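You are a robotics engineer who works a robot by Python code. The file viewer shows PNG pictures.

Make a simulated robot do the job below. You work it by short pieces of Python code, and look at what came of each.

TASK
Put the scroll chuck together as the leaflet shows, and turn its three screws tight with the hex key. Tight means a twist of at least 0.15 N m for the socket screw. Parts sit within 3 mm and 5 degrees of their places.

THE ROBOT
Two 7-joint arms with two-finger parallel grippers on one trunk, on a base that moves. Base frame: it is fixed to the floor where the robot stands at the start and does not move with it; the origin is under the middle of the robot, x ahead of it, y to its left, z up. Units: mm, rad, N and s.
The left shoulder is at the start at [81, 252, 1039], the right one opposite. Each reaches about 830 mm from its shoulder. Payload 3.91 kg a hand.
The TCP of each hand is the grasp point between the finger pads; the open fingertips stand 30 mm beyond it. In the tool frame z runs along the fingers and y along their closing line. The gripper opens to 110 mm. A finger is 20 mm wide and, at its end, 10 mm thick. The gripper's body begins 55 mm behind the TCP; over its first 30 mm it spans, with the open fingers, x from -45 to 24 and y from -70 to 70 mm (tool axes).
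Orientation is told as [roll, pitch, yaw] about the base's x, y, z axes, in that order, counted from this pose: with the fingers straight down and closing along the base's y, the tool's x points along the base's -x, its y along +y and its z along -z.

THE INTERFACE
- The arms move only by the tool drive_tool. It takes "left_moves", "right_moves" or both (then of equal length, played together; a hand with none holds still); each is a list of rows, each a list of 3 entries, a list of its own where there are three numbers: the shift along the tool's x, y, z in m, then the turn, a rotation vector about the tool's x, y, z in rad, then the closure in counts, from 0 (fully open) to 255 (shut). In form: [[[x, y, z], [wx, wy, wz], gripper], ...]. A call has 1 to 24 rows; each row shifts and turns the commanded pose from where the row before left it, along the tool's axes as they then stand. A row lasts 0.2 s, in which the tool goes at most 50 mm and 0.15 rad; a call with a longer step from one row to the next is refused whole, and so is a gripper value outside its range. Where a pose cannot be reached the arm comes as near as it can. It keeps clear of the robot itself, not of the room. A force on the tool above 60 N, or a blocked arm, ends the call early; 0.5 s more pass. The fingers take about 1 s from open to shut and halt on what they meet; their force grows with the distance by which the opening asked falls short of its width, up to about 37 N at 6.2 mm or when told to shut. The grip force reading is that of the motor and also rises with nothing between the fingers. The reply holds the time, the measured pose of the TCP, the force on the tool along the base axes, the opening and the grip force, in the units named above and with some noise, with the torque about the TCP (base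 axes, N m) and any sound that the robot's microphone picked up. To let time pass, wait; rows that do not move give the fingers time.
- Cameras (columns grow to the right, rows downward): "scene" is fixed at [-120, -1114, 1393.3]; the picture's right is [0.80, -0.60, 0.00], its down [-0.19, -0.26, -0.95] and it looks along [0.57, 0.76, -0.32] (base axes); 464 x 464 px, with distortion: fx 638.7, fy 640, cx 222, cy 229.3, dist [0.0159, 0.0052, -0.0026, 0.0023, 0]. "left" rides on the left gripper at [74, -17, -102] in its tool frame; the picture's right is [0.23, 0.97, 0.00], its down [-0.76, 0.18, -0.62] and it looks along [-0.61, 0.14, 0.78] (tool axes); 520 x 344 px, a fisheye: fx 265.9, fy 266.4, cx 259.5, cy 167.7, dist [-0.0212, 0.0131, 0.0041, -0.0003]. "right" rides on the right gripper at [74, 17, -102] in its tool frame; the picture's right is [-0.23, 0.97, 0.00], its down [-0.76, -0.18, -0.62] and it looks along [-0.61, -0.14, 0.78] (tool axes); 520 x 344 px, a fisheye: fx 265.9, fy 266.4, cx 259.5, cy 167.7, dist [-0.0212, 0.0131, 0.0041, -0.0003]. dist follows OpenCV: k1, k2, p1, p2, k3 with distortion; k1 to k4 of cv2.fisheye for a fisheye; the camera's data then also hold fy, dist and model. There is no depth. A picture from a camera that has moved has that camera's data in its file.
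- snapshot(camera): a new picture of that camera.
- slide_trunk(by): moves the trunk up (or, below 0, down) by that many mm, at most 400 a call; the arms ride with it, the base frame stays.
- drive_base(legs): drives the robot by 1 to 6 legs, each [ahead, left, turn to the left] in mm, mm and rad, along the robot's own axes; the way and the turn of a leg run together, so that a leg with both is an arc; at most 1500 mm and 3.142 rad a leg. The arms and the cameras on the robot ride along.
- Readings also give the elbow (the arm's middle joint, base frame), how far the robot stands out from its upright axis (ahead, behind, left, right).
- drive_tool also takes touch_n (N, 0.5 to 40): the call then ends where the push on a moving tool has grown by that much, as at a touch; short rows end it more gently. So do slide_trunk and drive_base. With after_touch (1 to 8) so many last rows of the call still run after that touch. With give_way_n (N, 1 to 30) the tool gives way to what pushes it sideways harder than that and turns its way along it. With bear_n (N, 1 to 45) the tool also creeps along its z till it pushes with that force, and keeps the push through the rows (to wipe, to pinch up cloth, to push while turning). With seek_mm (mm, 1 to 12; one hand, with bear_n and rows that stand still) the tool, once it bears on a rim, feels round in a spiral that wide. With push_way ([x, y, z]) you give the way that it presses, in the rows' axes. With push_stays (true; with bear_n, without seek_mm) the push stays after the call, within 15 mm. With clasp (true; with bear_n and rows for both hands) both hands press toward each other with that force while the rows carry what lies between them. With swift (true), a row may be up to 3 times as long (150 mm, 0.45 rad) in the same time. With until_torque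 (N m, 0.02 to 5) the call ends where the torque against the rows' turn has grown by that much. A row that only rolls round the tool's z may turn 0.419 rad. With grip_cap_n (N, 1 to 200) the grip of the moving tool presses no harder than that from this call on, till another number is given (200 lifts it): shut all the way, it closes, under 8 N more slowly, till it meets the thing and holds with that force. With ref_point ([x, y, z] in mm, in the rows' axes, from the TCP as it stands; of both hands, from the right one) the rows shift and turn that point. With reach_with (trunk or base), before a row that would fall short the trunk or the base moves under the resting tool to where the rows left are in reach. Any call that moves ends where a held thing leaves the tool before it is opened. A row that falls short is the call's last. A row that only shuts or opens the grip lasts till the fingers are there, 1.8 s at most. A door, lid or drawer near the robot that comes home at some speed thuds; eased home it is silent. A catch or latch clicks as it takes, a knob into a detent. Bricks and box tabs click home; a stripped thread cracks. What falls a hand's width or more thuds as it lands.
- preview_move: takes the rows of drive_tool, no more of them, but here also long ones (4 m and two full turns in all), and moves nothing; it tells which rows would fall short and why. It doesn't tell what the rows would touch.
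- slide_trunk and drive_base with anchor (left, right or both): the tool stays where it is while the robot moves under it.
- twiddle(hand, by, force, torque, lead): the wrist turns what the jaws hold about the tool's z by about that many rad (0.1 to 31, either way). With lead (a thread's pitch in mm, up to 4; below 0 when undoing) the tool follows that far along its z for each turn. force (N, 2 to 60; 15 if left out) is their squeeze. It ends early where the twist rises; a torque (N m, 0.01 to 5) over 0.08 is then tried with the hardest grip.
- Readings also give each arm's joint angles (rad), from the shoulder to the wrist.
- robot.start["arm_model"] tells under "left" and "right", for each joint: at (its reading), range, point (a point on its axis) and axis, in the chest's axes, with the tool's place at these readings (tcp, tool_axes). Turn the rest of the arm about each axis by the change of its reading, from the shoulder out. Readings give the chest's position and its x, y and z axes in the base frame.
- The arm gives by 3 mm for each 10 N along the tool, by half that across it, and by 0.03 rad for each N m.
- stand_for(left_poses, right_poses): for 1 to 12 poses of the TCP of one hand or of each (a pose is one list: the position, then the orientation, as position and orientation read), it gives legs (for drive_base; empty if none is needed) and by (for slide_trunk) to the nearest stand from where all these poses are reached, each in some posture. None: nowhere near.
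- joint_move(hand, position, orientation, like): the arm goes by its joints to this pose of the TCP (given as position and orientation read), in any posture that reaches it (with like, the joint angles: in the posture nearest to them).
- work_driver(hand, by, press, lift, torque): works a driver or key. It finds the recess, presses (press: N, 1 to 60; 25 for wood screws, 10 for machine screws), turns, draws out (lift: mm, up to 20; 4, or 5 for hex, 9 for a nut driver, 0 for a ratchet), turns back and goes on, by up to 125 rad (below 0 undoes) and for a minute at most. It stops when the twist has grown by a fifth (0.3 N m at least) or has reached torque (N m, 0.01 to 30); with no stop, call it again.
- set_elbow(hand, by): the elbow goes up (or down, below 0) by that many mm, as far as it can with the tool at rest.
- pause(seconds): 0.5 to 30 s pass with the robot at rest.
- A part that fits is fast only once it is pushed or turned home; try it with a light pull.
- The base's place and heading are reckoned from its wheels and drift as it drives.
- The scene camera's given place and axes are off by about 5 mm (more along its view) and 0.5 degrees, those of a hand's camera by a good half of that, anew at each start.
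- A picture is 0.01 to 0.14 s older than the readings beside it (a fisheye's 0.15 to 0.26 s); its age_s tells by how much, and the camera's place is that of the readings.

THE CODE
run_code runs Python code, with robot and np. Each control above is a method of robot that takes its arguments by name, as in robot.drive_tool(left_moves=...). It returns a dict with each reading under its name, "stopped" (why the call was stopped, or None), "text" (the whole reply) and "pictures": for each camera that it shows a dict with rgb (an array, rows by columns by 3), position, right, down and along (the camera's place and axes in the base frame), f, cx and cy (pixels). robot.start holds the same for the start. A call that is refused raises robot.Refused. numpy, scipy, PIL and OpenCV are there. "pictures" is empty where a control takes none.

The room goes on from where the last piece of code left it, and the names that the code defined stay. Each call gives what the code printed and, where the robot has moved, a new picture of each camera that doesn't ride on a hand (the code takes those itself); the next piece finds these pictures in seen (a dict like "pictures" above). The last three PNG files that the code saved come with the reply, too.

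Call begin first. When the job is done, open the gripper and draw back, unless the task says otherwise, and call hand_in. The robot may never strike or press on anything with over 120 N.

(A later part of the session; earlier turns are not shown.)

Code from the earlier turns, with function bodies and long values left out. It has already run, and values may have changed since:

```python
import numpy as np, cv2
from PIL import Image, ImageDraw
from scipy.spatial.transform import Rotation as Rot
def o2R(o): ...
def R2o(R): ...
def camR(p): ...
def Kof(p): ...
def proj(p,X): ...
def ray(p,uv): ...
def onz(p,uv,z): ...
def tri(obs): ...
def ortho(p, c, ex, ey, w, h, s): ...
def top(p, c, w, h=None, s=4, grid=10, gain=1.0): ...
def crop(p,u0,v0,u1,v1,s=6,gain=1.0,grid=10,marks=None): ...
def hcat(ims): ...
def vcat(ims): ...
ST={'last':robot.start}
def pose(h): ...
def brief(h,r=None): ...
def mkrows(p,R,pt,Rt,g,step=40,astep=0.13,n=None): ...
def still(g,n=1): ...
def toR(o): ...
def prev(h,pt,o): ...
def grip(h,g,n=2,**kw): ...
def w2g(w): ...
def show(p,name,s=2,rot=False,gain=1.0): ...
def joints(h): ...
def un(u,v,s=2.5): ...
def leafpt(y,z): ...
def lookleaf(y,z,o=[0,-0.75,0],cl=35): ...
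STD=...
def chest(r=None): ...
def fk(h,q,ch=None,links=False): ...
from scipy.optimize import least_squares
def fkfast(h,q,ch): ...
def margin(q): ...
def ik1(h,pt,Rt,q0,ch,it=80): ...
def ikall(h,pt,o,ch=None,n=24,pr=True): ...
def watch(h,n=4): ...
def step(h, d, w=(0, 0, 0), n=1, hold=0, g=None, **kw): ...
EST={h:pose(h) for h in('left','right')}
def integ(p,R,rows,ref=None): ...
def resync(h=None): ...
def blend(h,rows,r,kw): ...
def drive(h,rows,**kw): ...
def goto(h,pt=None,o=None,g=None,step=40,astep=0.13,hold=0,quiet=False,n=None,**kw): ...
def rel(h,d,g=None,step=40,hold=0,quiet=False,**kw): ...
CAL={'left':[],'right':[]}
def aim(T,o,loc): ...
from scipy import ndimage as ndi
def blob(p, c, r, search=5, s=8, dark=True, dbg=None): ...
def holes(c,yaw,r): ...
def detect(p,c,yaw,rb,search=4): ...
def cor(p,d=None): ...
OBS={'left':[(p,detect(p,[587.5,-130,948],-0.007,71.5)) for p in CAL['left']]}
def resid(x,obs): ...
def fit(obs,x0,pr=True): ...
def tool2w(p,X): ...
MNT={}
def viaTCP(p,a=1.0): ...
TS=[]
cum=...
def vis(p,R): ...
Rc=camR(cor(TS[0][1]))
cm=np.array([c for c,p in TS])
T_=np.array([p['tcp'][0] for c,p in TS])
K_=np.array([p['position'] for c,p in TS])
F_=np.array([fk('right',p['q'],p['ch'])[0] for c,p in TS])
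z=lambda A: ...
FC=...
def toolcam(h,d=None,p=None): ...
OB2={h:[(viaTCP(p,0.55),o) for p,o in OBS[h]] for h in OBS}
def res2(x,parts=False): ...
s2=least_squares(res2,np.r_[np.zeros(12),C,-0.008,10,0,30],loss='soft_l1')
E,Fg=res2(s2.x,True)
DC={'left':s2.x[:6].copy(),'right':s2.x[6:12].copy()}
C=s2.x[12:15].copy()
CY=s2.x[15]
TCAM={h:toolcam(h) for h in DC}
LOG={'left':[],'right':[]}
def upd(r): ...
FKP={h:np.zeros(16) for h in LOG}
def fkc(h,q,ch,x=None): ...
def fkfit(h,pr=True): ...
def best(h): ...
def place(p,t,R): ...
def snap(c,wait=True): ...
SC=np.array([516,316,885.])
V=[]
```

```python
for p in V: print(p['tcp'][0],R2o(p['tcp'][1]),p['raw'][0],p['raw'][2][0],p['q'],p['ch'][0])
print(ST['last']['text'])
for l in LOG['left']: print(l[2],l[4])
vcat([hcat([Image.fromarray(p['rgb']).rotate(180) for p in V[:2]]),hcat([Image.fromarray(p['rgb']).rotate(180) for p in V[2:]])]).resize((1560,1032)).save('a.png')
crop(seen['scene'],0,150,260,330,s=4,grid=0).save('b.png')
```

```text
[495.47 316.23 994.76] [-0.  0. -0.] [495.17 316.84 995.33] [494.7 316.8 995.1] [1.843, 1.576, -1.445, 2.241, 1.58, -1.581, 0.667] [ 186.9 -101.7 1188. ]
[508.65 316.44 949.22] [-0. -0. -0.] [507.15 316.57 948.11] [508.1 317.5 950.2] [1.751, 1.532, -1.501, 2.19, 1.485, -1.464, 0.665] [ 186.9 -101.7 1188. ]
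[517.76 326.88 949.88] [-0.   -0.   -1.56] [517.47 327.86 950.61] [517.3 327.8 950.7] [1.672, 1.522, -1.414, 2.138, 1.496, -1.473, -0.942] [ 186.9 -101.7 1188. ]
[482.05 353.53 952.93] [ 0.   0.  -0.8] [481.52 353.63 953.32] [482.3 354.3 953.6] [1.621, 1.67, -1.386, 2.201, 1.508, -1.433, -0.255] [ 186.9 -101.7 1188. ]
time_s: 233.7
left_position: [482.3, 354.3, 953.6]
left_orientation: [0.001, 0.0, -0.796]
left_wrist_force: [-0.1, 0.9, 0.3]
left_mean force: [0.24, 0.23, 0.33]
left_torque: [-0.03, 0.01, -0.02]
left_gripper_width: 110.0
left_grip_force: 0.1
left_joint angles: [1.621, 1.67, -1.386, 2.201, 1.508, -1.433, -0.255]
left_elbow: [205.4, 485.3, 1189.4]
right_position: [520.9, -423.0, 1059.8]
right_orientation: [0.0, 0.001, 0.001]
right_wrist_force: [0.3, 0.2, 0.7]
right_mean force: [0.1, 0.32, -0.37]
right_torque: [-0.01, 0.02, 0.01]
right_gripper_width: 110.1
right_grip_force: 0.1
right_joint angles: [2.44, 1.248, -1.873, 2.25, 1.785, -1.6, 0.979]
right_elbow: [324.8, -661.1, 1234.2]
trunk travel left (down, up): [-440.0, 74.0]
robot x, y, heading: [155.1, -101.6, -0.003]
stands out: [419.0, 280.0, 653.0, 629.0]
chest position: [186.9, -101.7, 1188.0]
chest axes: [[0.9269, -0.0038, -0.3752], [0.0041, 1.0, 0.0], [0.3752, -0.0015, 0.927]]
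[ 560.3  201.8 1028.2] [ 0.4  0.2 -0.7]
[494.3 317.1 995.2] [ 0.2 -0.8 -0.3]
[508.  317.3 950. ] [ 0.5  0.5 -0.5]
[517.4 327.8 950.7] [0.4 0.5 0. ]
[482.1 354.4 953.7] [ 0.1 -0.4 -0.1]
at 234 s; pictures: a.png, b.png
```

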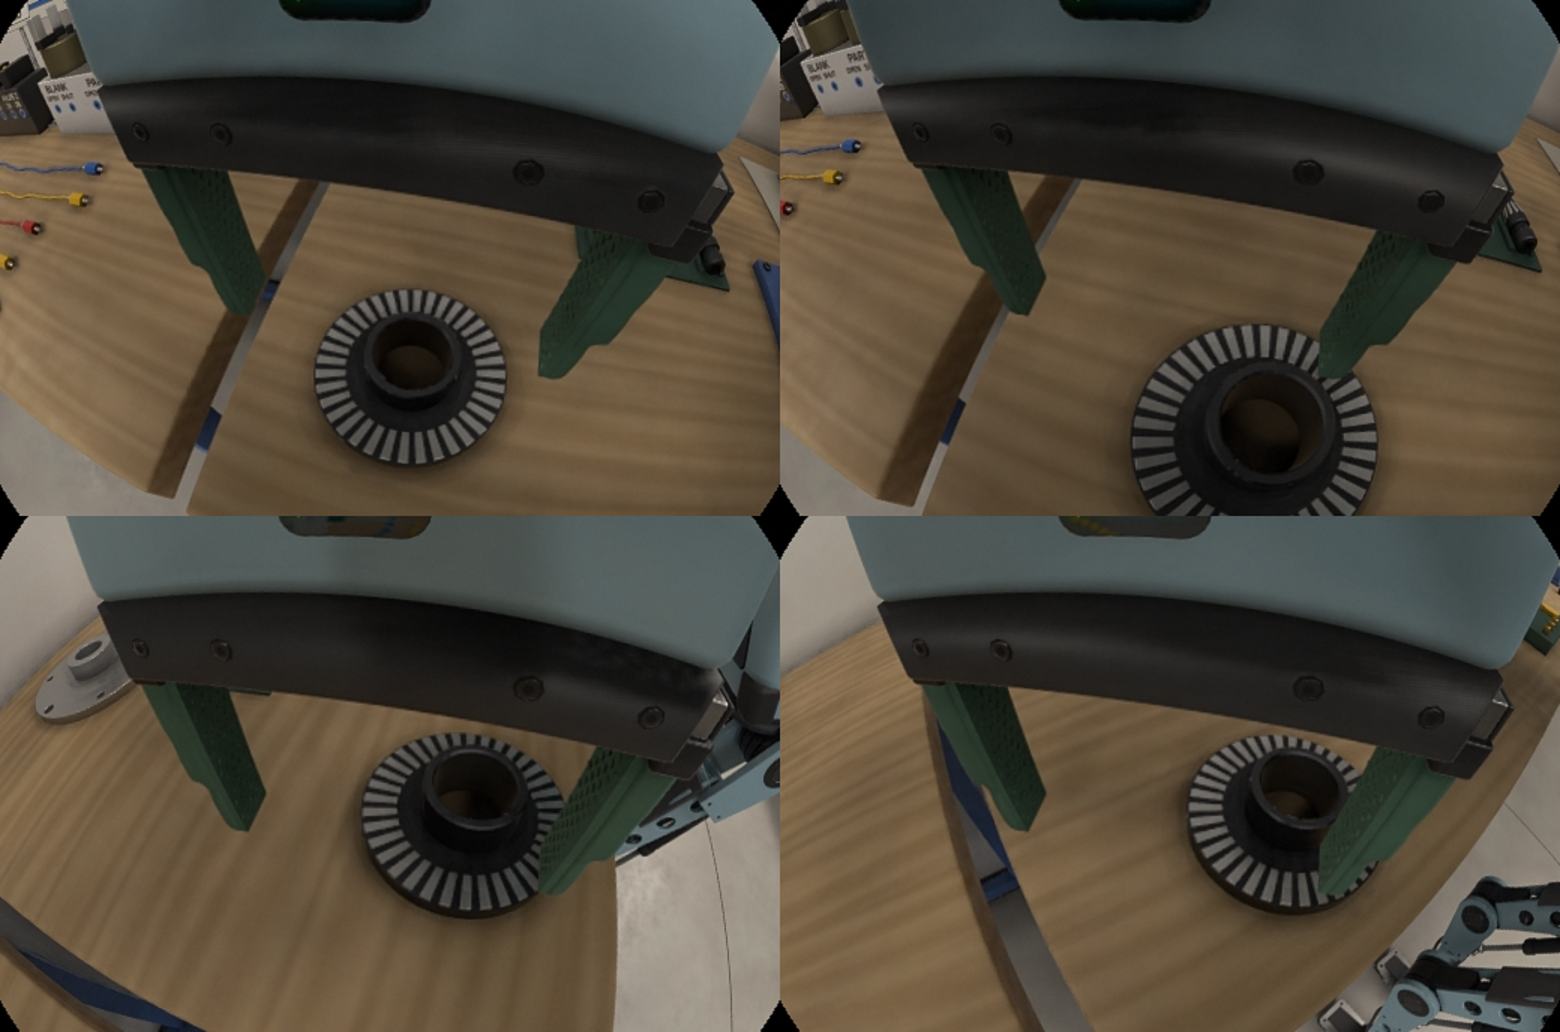

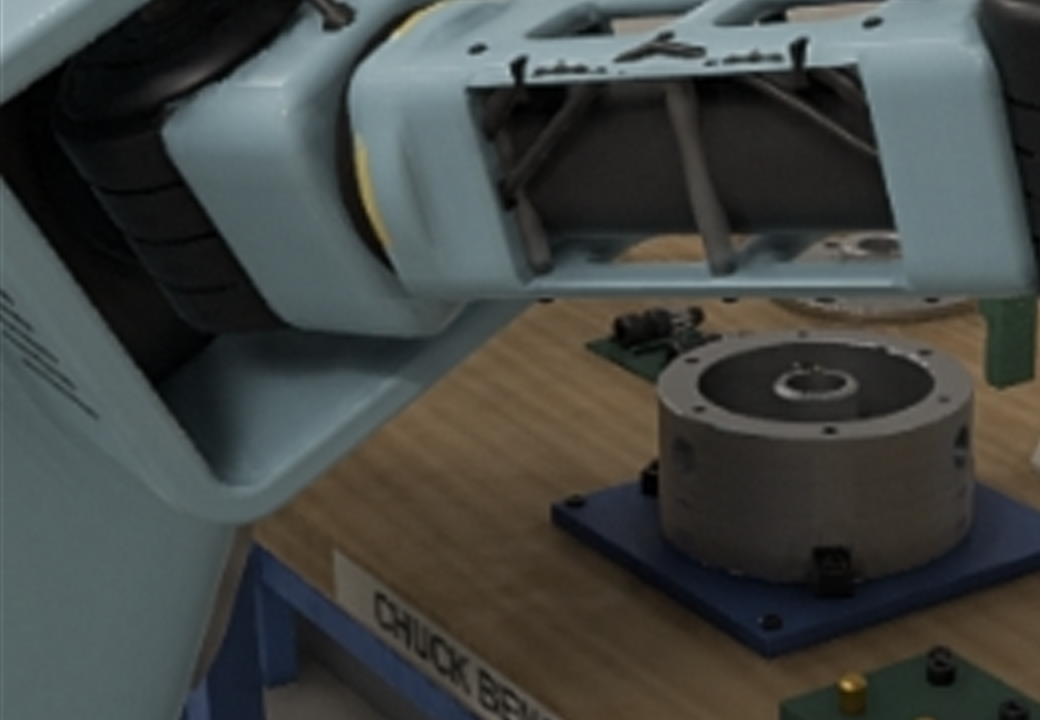

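```python
def sample(p,X,im=None):
    uv=proj(p,X.reshape(-1,3)).astype(np.float32)
    im=p['rgb'].astype(np.float32) if im is None else im
    v=cv2.remap(im,uv[:,0].reshape(X.shape[:-1]),uv[:,1].reshape(X.shape[:-1]),cv2.INTER_CUBIC,borderValue=np.nan)
    return v
def circ(c,r,n=72,a0=0,a1=2*np.pi):
    a=np.linspace(a0,a1,n,endpoint=False); return np.c_[c[0]+r*np.cos(a),c[1]+r*np.sin(a),np.full(n,c[2])]
def edges(p,c,r,win=3,sign=0,n=72,chan=None,thr=2,arc=None):
    a=np.linspace(0,2*np.pi,n,endpoint=False) if arc is None else np.linspace(arc[0],arc[1],n)
    rr=r+np.arange(-win,win+.01,0.1)
    X=np.stack([c[0]+rr[None]*np.cos(a)[:,None],c[1]+rr[None]*np.sin(a)[:,None],np.full((n,len(rr)),c[2])],-1)
    v=sample(p,X); v=v.mean(2) if chan is None else v@np.array(chan,np.float32)
    g=ndi.gaussian_filter1d(np.nan_to_num(v),4,axis=1,order=1,mode='nearest')*10; g=np.abs(g) if sign==0 else g*sign
    j=g.argmax(1); ok=(j>3)&(j<len(rr)-4)&(g.max(1)>thr)&~np.isnan(v).any(1)
    return proj(p,X[np.arange(n),j][ok]) if ok.any() else np.zeros((0,2))
def fitcirc(views,c,r,win=3,sign=0,chan=None,fixz=False,fixr=False,thr=2,its=3,arc=None,pr=True):
    x=np.r_[c,r].astype(float); c0=x.copy()
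    for it in range(its):
        E=[edges(p,x[:3],x[3],win if it==0 else min(win,2),sign,chan=chan,thr=thr,arc=arc(p,x) if callable(arc) else arc) for p in views]
        def f(y):
            e=[np.linalg.norm(np.atleast_2d(onz(p,uv,y[2]))[:,:2]-y[:2],axis=1)-y[3] for p,uv in zip(views,E) if len(uv)]
            return np.r_[np.concatenate(e),(y[2]-c0[2])*(30 if fixz else 0.01),(y[3]-c0[3])*(30 if fixr else 0.01)]
        s=least_squares(f,x,loss='cauchy',f_scale=0.3); x=s.x
    if pr: print('circle',x,'n',[len(e) for e in E],'mad %.2f'%np.median(np.abs(s.fun)))
    return x
def overlay(p,pts,s=4,gain=1.6,pad=15,grid=0,box=None):
    uv=proj(p,np.vstack(pts)); lo=np.floor(uv.min(0)-pad); hi=np.ceil(uv.max(0)+pad)
    if box is not None: lo=np.array(box[:2]); hi=np.array(box[2:])
    return crop(p,lo[0],lo[1],hi[0],hi[1],s=s,gain=gain,grid=grid,marks=uv)
SC=np.array([487,270,871.]); V2=[]
for yaw,loc in [(-1.2,(-20,0,80)),(0,(-20,0,80))]:
    o=[0,0,yaw]; goto('left',aim(SC,o,loc),o,quiet=True); V2.append(snap('left'))
VV=V[1:]+V2
a=fitcirc(VV,SC,39.5,sign=1,thr=8)
b=fitcirc(VV,[487,270,891],23.5,sign=1,win=4)
hcat([overlay(p,[circ(a[:3],a[3]),circ(b[:3],b[3]),circ(b[:3],28),circ(a[:3],59)]) for p in V2]).save('a.png')
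```

```text
circle [487.05 271.34 872.68  39.75] n [33, 40, 34, 36, 33] mad 0.43
circle [487.49 271.56 893.68  21.6 ] n [70, 72, 72, 72, 72] mad 0.44
at 238 s; pictures: scene, a.png
```

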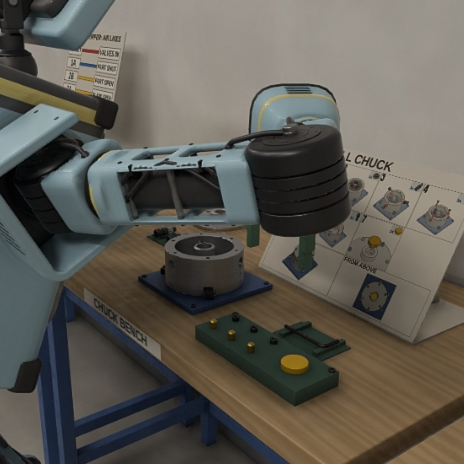

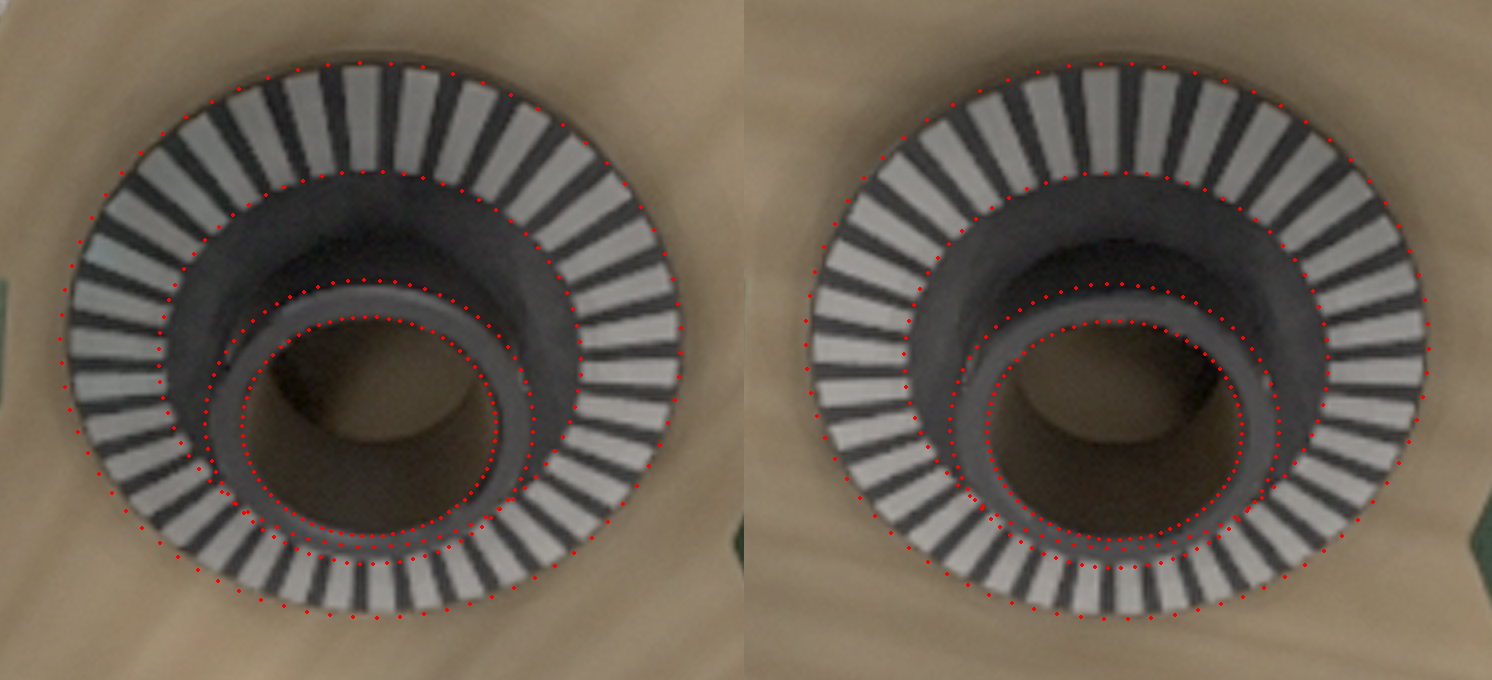

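```python
def blend(h,rows,r,kw):
    pp,Rp=integ(*EST[h],rows,kw.get('ref_point')); pm,Rm=best(h)
    L=sum(np.linalg.norm(s) for s,w,g in rows)*1000
    bad=r['stopped'] or any('out of reach' in k or 'short' in k for k in r) or any(k in kw for k in('bear_n','give_way_n','reach_with')) or np.linalg.norm(pm-pp)>8
    if bad: EST[h]=(pm,Rm); return
    a=0.2 if L<30 else (0.35 if L<120 else 0.5)
    if np.linalg.norm(np.array(r[h+'_wrist_force'])-F0[h])>4 or (L==0 and not any(np.any(w) for s,w,g in rows)): a=0
    EST[h]=(pp+a*(pm-pp),Rot.from_rotvec(a*0.6*Rot.from_matrix(Rm@Rp.T).as_rotvec()).as_matrix()@Rp)
F0={'left':np.zeros(3),'right':np.zeros(3)}
def resync(h=None):
    for k in ([h] if h else ['left','right']): EST[k]=best(k)
def brief(h,r=None):
    r=r or ST['last']; p,R=best(h)
    print(h,'t',r['time_s'],'pos',p.round(1),'ori',np.array2string(R2o(R),precision=3),'F',r.get(h+'_mean force',r[h+'_wrist_force']),'T',r[h+'_torque'],'w',r[h+'_gripper_width'],'gf',r[h+'_grip_force'],'stop',r['stopped'])
def fine(h,pt,o=None,tol=0.5,atol=0.005,loc=(0,0,0),wz=0.5,tries=8,quiet=False):
    # brings the tool point loc to pt
    Rt=EST[h][1] if o is None else toR(o); pt=np.array(pt,float); loc=np.array(loc,float)
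    goto(h,pt-Rt@loc,Rt,quiet=True,hold=1)
    for i in range(tries):
        p,R=best(h); e=pt-(p+R@loc); w=Rot.from_matrix(Rt@R.T).as_rotvec()
        if np.linalg.norm(e*[1,1,wz])<tol and np.abs(w).max()<atol: break
        w=np.where(np.abs(w)>atol*0.8,w*0.7,0)
        step(h,0.7*e-np.cross(w,R@loc),w,hold=1)
    p,R=best(h); e=pt-(p+R@loc)
    if not quiet: print('fine',i,'err',e,'ang',Rot.from_matrix(Rt@R.T).as_rotvec()*1000)
    return e
goto('left',[487.2,271.4,945],[0,0,0],g=w2g(78),quiet=True)
fine('left',[487.2,271.4,935],[0,0,0])
goto('left',[487.2,271.4,906],[0,0,0],touch_n=8,step=10)
fine('left',[487.2,271.4,906],[0,0,0])
p=snap('left'); overlay(p,[circ(a[:3],a[3]),circ(b[:3],b[3]),circ(a[:3],58.5)]).save('a.png')
```

```text
fine 3 err [ 0.31  0.24 -0.49] ang [-0.12 -1.97 -1.59]
left t 242.6 pos [487.6 270.7 907.7] ori [-0.     0.001  0.   ] F [-0.3, 0.2, 0.2] T [0.03, 0.0, -0.01] w 78.0 gf 0.1 stop None
fine 1 err [0.39 0.01 0.51] ang [-0.44 -1.36 -1.38]
at 244 s; pictures: scene, a.png
```

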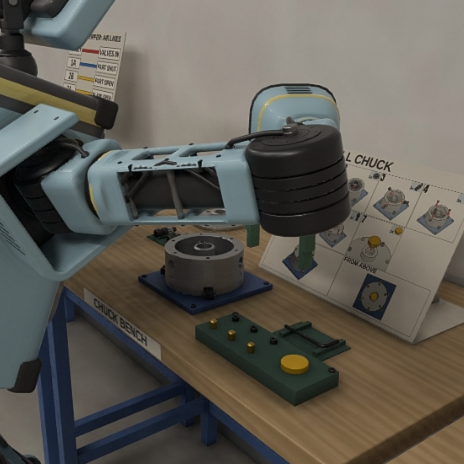

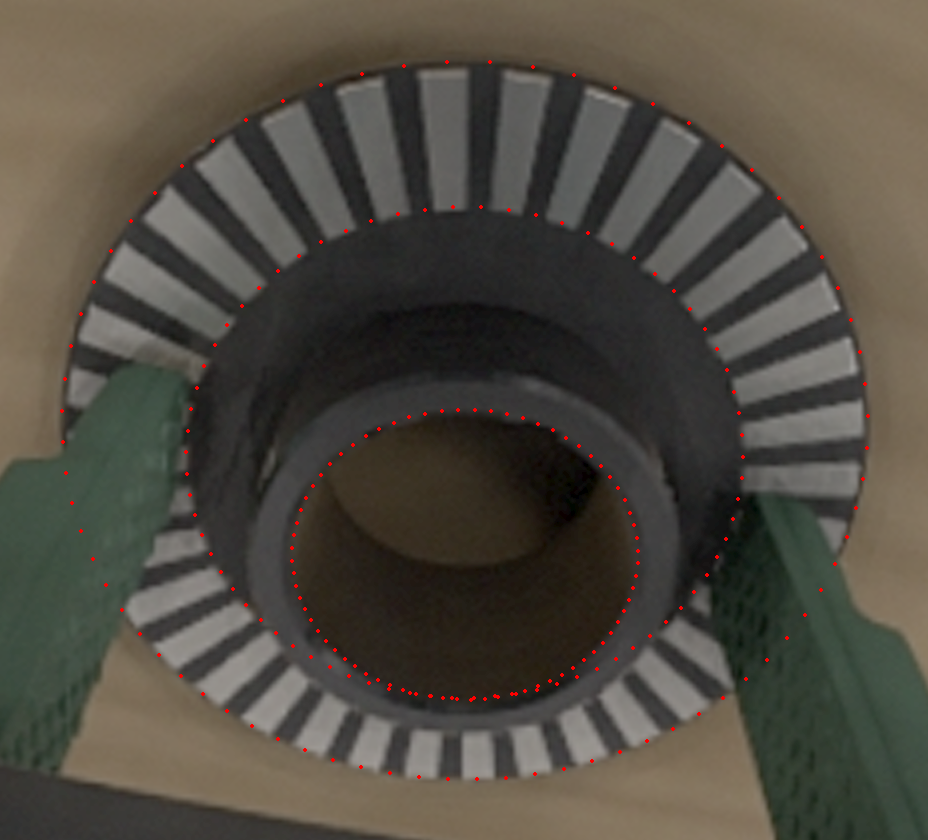

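```python
grip('left',255,n=2)
tg,Rg=best('left'); INH=Rg.T@(np.array([487.2,271.4,872.7])-tg); print('disc top in tool',INH)
rel('left',[0,0,12],step=6,hold=3)
rel('left',[0,0,60],step=20,hold=3)
F0['left']=np.array(ST['last']['left_mean force'])
p=snap('left'); t,R=p['tcp']; c=t+R@INH
a2=fitcirc([p],c,39.75,sign=1,thr=8,fixr=True); print(R.T@(a2[:3]-t))
overlay(p,[circ(c,39.75),circ(c+[0,0,21],21.6),circ(c,58.5)]).save('a.png')
```

```text
left t 245.1 pos [487.  270.8 905.4] ori [-0.     0.001 -0.   ] F [0.05, 0.11, -0.02] T [0.0, 0.01, 0.01] w 53.4 gf 37.3 stop None
disc top in tool [-0.24  0.61 32.7 ]
left t 246.2 pos [486.5 272.3 919. ] ori [-0.  0.  0.] F [-0.03, -0.25, -10.18] T [0.0, -0.02, -0.01] w 53.4 gf 36.8 stop None
left t 247.6 pos [487.5 271.9 979.5] ori [-0.     0.002 -0.   ] F [0.12, -0.3, -9.78] T [0.01, -0.01, -0.04] w 53.4 gf 36.8 stop None
circle [487.78 272.22 948.1   39.75] n [26] mad 0.10
[-0.25 -0.05 31.29]
at 248 s; pictures: scene, a.png
```

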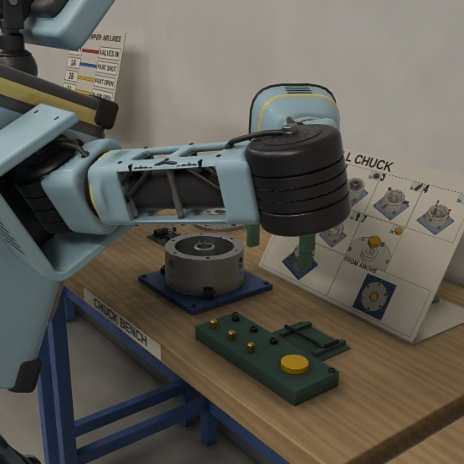

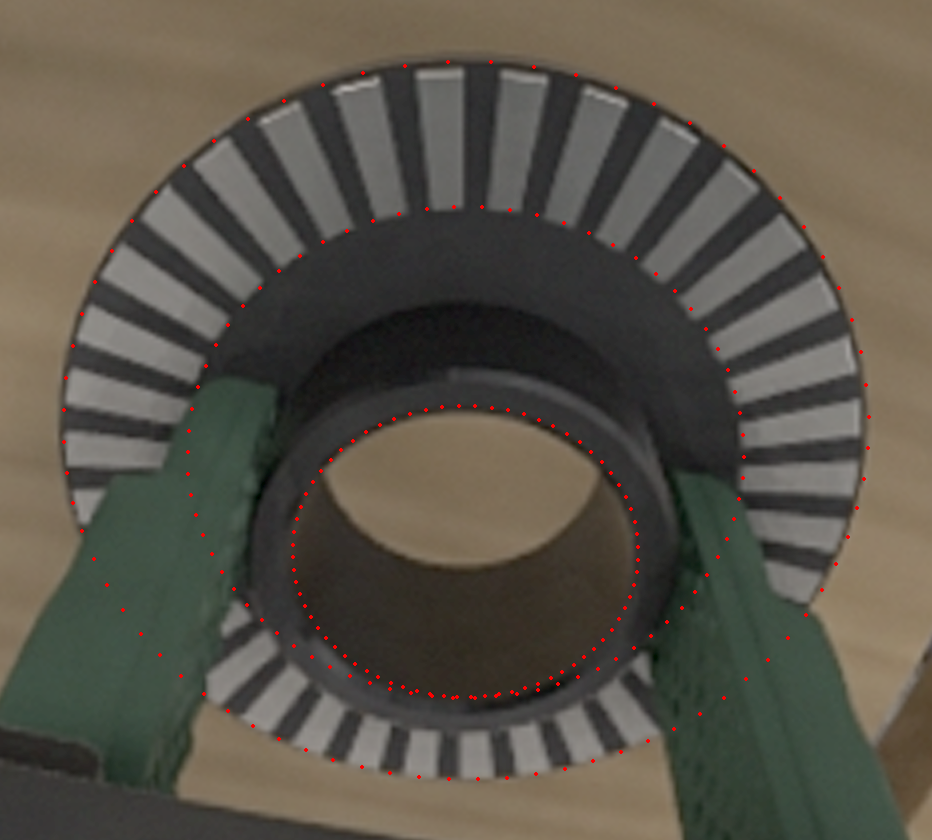

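```python
goto('left',[500,260,1035],[0,0,0],step=30,quiet=True)
goto('left',[C[0],C[1],1035],[0,0,0],step=30,hold=1)
fine('left',[C[0],C[1],1000-45],[0,0,0],loc=(-0.2,0,45))
brief('left'); p=snap('left')
overlay(p,[holes(C,CY,70),circ(C,60),circ(C,80),circ(C,19.6)],s=3.5).save('a.png')
print([(k,(uv-proj(p,holes(C,CY,70)[k])[0]).round(1)) for k,uv,s in detect(p,C,CY,70)])
```

```text
left t 252.4 pos [ 589.  -127.7 1033.2] ori [-0.001  0.003  0.003] F [-0.8, 0.8, -10.8] T [0.01, 0.02, 0.01] w 53.4 gf 37.0 stop None
fine 5 err [-0.31  0.2  -0.65] ang [-0.35 -2.51 -1.52]
left t 256.3 pos [ 589.2 -129.8 1000.7] ori [0.    0.003 0.002] F [0.3, 0.5, -10.2] T [-0.01, 0.05, 0.04] w 53.4 gf 37.0 stop None
[(2, array([1.6, 1.1])), (4, array([1.5, 0.7]))]
at 257 s; pictures: scene, a.png
```

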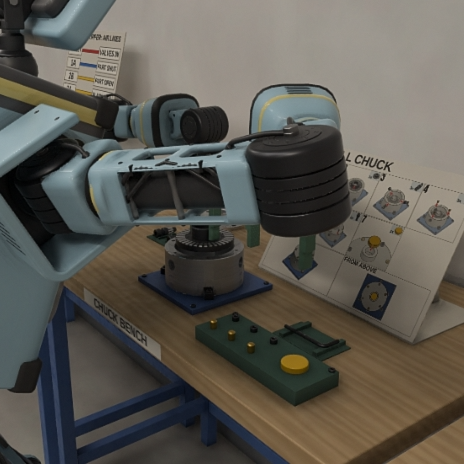

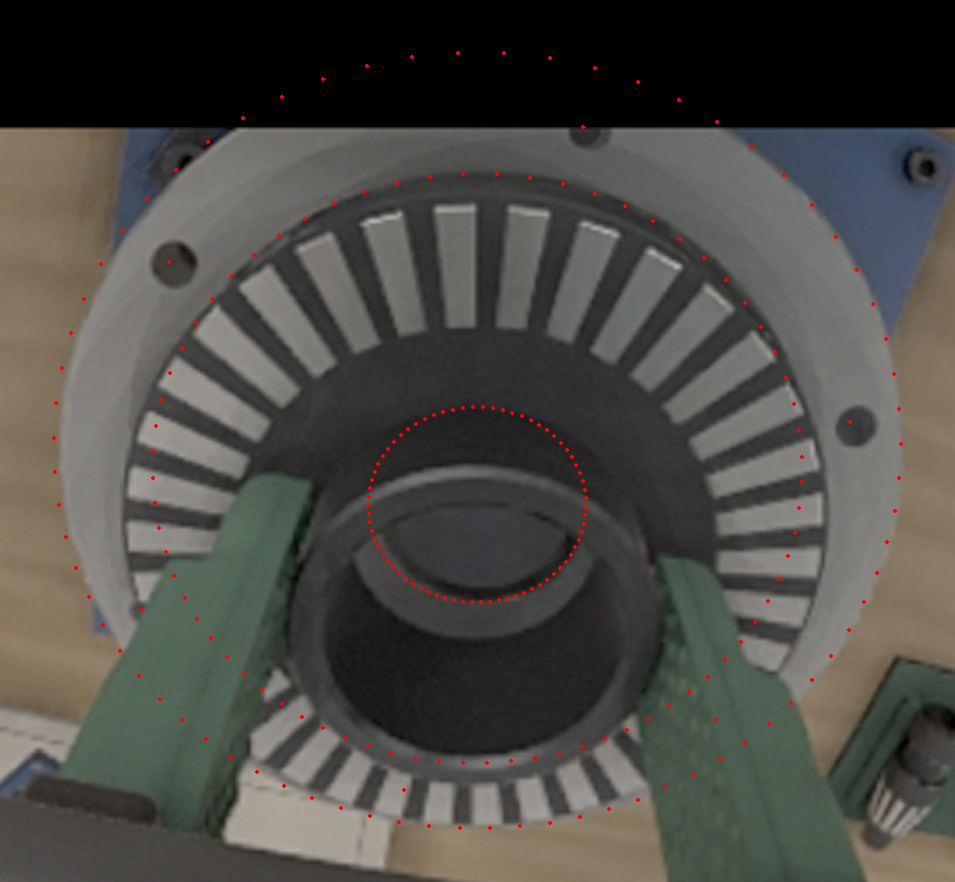

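```python
fine('left',[C[0]+0.4,C[1]+0.9,953],[0,0,0],loc=(-0.2,0,45))
r=goto('left',[C[0]+0.3,C[1]+0.9,975],[0,0,0],step=2,touch_n=5,hold=2)
```

```text
fine 2 err [ 0.22  0.15 -0.32] ang [ 0.3  -2.99 -2.43]
left t 261.3 pos [ 589.2 -129.   974.8] ori [0.    0.004 0.001] F [-1.37, 0.03, -9.72] T [0.02, 0.04, -0.01] w 53.4 gf 36.4 stop None
at 261 s; pictures: scene
```

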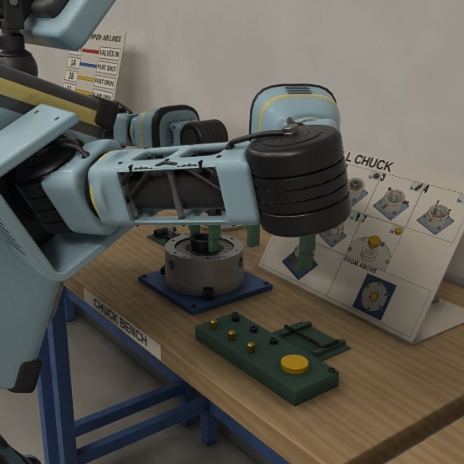

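```python
r=goto('left',[C[0],C[1]+0.9,920],[0,0,0],step=3,touch_n=8)
r=upd(robot.pause(seconds=0.5)); brief('left')
p=snap('left'); show(p,'a.png',2,gain=1.5)
```

```text
!! stopped in row 13 (left hand) : the force on the tool changed by as much as was asked; the commanded pose now lies on the row's line, as far along as the tool got
left t 264.5 pos [ 589.2 -128.1  945.3] ori [-0.001  0.001  0.001] F [-0.1, -0.5, -9.1] T [-0.01, -0.04, -0.03] w 53.4 gf 37.1 stop stopped in row 13 (left hand): the force on the tool changed by as much as was asked; the commanded pose now lies on the row's line, as far along as the tool got
left t 265.0 pos [ 589.2 -128.1  945.3] ori [0.    0.001 0.001] F [0.37, -0.43, -8.4] T [0.02, 0.11, -0.02] w 53.4 gf 37.0 stop None
at 265 s; pictures: scene, a.png
```

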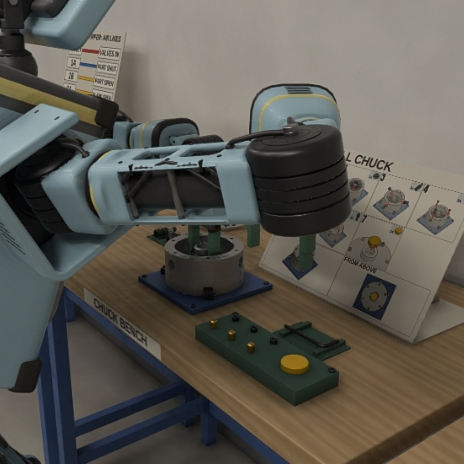

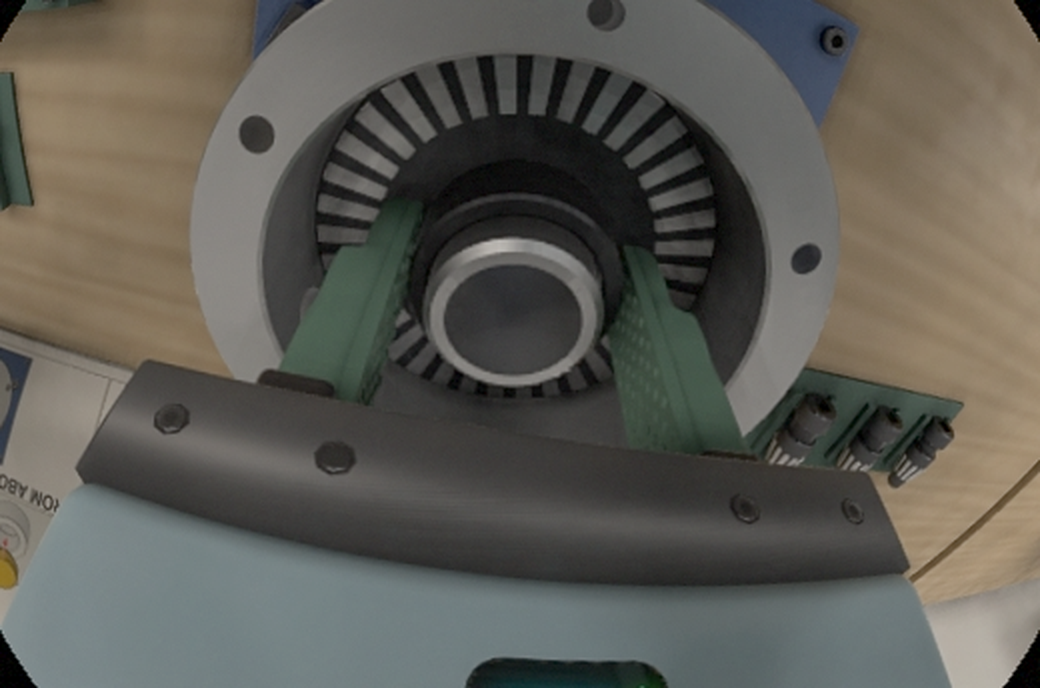

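```python
r=drive('left',still(255,8),bear_n=16); brief('left')
def conv(p):
    q=viaTCP(p,0.55); return cor(q)
CV=[conv(p) for p in CAL['left']+CAL['right']]
def farside(p,x):
    a=np.arctan2(x[1]-p['position'][1],x[0]-p['position'][0]); return (a-1.0,a+1.0)
for z in (896,900): fitcirc([CV[i] for i in (0,1,2,3,4,6,7,8)],[C[0],C[1],z],59.6,sign=-1,fixr=True,arc=farside,thr=1)
fitcirc([CV[i] for i in (0,1,2,3,4,6,7,8)],C,60,sign=1); fitcirc([CV[i] for i in (0,1,2,3,4,6,7,8)],C,79,sign=0,chan=[1,0,-1],thr=1)
```

```text
left t 267.2 pos [ 588.  -128.6  945.3] ori [-0.001  0.002 -0.   ] F [1.49, -0.44, 4.21] T [0.06, 0.09, -0.04] w 53.4 gf 37.0 stop None
circle [ 589.04 -129.86  894.35   59.6 ] n [70, 71, 70, 72, 72, 69, 71, 71] mad 0.56
circle [ 589.41 -128.06  897.18   59.6 ] n [68, 71, 70, 72, 72, 65, 54, 48] mad 0.64
circle [ 588.83 -129.77  946.27   60.1 ] n [72, 72, 72, 72, 72, 72, 72, 72] mad 0.20
circle [ 588.87 -129.87  946.62   80.01] n [61, 56, 58, 55, 72, 72, 60, 58] mad 0.30
at 267 s; pictures: scene
```

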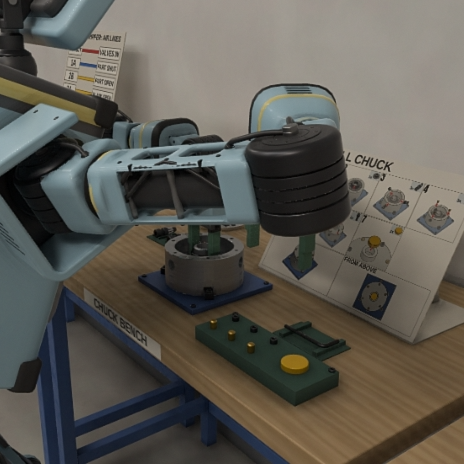

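```python
resync('left')
drive('left',still(w2g(64),3)); F0['left']=np.zeros(3); brief('left'); resync('left')
goto('left',[C[0],C[1],1010],[0,0,0],step=15,touch_n=10)
drive('left',still(0,1))
goto('left',aim(C,[0,0,0],(-10,0,85)),[0,0,0],quiet=True); p=snap('left'); A1=p
a3=fitcirc([p],[C[0],C[1],912.6],39.75,sign=1,thr=8,fixr=True)
overlay(p,[holes(C,CY,70),circ(a3[:3],39.75),circ(C,80)],s=4).save('a.png')
# bench height from the bottom of the scroll's bore
fitcirc(VV,[487.2,271.4,858],20.5,sign=-1,arc=lambda p,x:tuple(np.array(farside(p,x))*1+[0.4,-0.4]),thr=1,fixr=True)
```

```text
left t 269.7 pos [ 589.4 -128.9  945.5] ori [-0.001  0.003  0.003] F [0.14, -0.04, -1.0] T [0.01, 0.01, 0.01] w 63.6 gf 0.1 stop None
left t 272.8 pos [ 587.6 -129.2 1002.9] ori [-0.002  0.002 -0.007] F [-0.6, 0.7, 0.5] T [-0.02, 0.02, 0.01] w 63.6 gf 0.1 stop None
circle [ 589.33 -128.61  911.54   39.75] n [34] mad 0.11
circle [488.32 270.99 860.33  20.5 ] n [72, 50, 72, 72, 72] mad 0.40
at 275 s; pictures: scene, a.png
```

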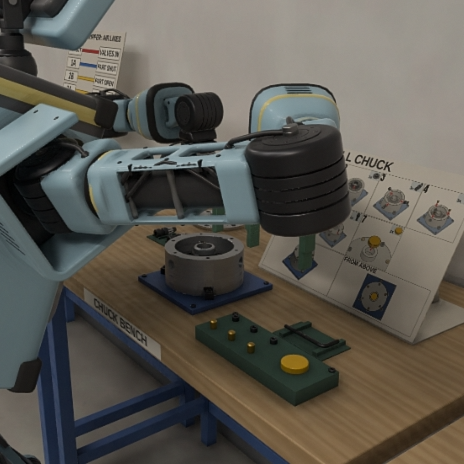

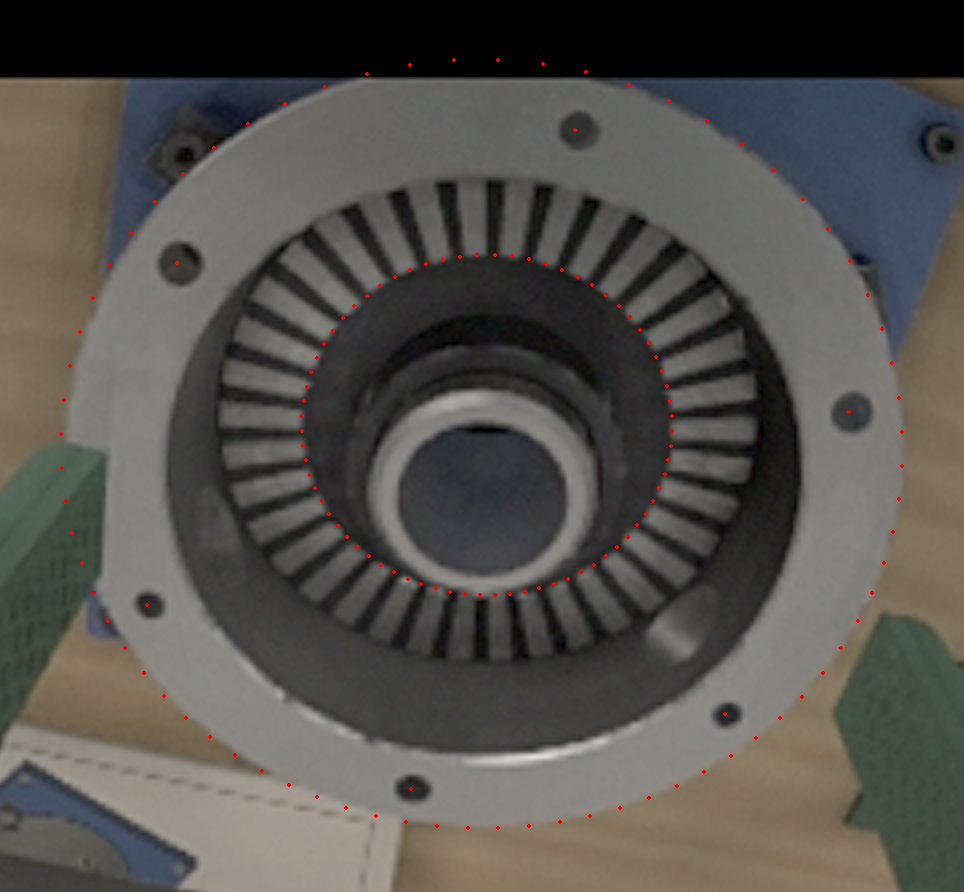

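```python
def rad(k): a=CY+k*np.pi/3; return np.array([np.cos(a),np.sin(a),0])
def tang(k): a=CY+k*np.pi/3; return np.array([-np.sin(a),np.cos(a),0])
def side(p,c,n,w=50,h=50,s=10,gain=1.8,grid=5):
    # upright view of the plane through c with outward normal n; right = z x n
    ex=np.cross([0,0,1],n); im=ortho(p,c,ex,[0,0,-1],w,h,s); im=np.clip(255*(im/255.)**(1/gain),0,255).astype(np.uint8)
    I=Image.fromarray(im); d=ImageDraw.Draw(I,'RGBA'); W,H=I.size
    if grid:
        for t in np.arange(-np.floor(w/2/grid)*grid,w/2,grid):
            d.line([(W/2+t*s,0),(W/2+t*s,H)],fill=(0,255,255,45)); d.text((W/2+t*s+2,2),'%d'%t,fill=(255,255,0,255))
        for z in np.arange(np.ceil((c[2]-h/2)/grid)*grid,c[2]+h/2,grid):
            v=H/2-(z-c[2])*s; d.line([(0,v),(W,v)],fill=(0,255,255,45)); d.text((2,v+2),'%d'%z,fill=(255,255,0,255))
    return I
BV={}
for k,yaw in ((3,0),(1,-2*np.pi/3)):
    o=[0,0,yaw+CY]; B=C+80*rad(k); B[2]=925
    goto('left',B+rad(k)*35+[0,0,85],o,quiet=True)
    goto('left',B+rad(k)*35+[0,0,25],o,quiet=True,touch_n=10); BV[k]=snap('left'); joints('left')
    goto('left',B+rad(k)*35+[0,0,85],o,quiet=True)
hcat([side(BV[k],np.r_[(C+79.7*rad(k))[:2],925],rad(k),60,60) for k in (3,1)]).save('a.png')
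show(BV[3],'b.png',2,True,1.5)
```

```text
left [1.778, 0.155, -1.564, 2.028, 1.403, -1.628, 1.857] elbow [535.1, 168.2, 1121.6] trunk [-441.0, 74.0]
left [1.808, 0.403, -1.506, 1.655, 1.431, -1.585, -0.853] elbow [522.0, 251.4, 1136.6] trunk [-441.0, 74.0]
at 288 s; pictures: scene, a.png, b.png
```

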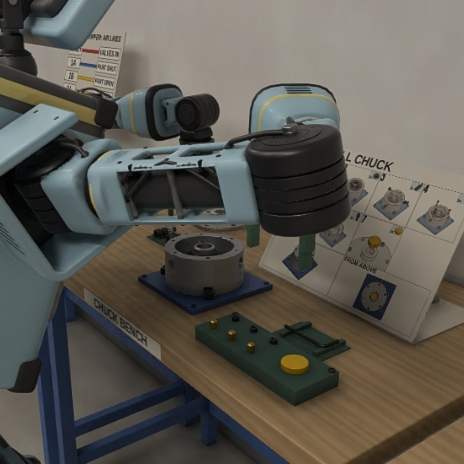

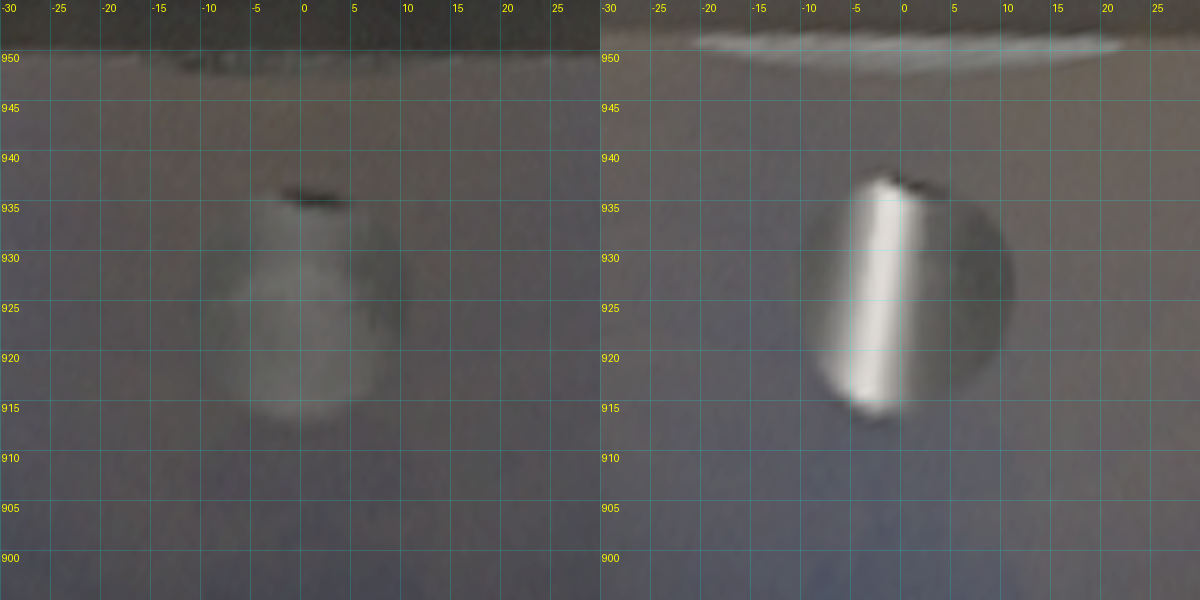

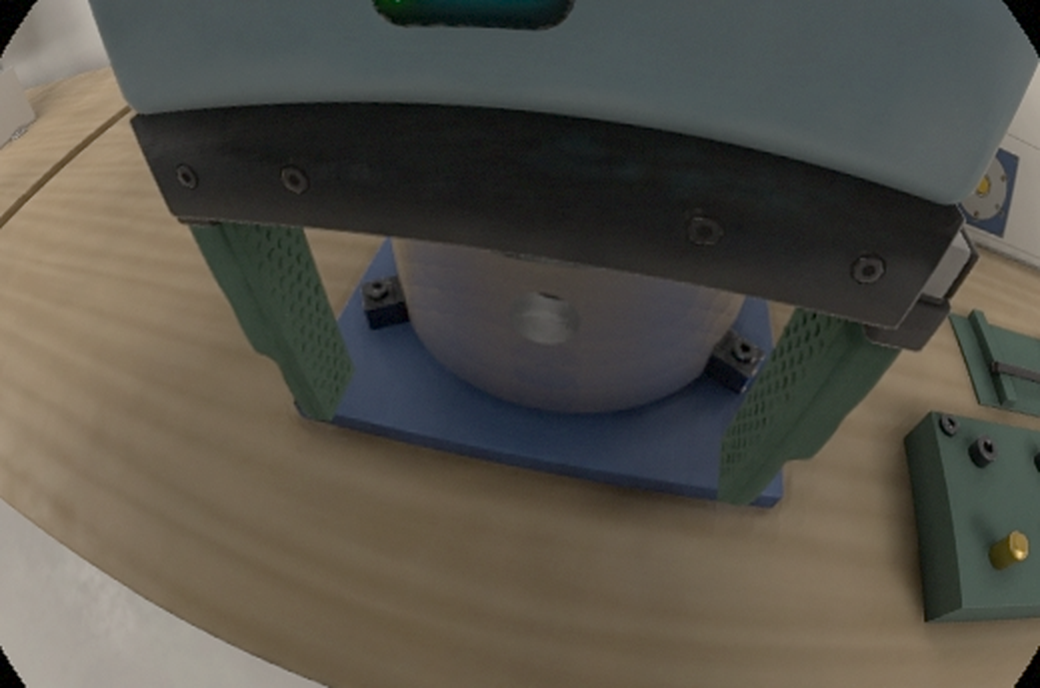

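```python
PT0=np.array([690,100,875.]); PV=[]
for yaw,loc in [(-1.57,(-20,0,75)),(-1.57,(30,0,75)),(0,(-10,0,70)),(0,(40,0,75))]:
    o=[0,0,yaw]; goto('left',aim(PT0,o,loc),o,quiet=True); PV.append(snap('left'))
vcat([hcat([top(p,PT0,150,100,s=6,gain=1.8) for p in PV[:2]]),hcat([top(p,PT0,150,100,s=6,gain=1.8) for p in PV[2:]])]).save('a.png')
show(PV[0],'b.png',2.5,True,1.6)
```

```text
at 296 s; pictures: scene, a.png, b.png
```

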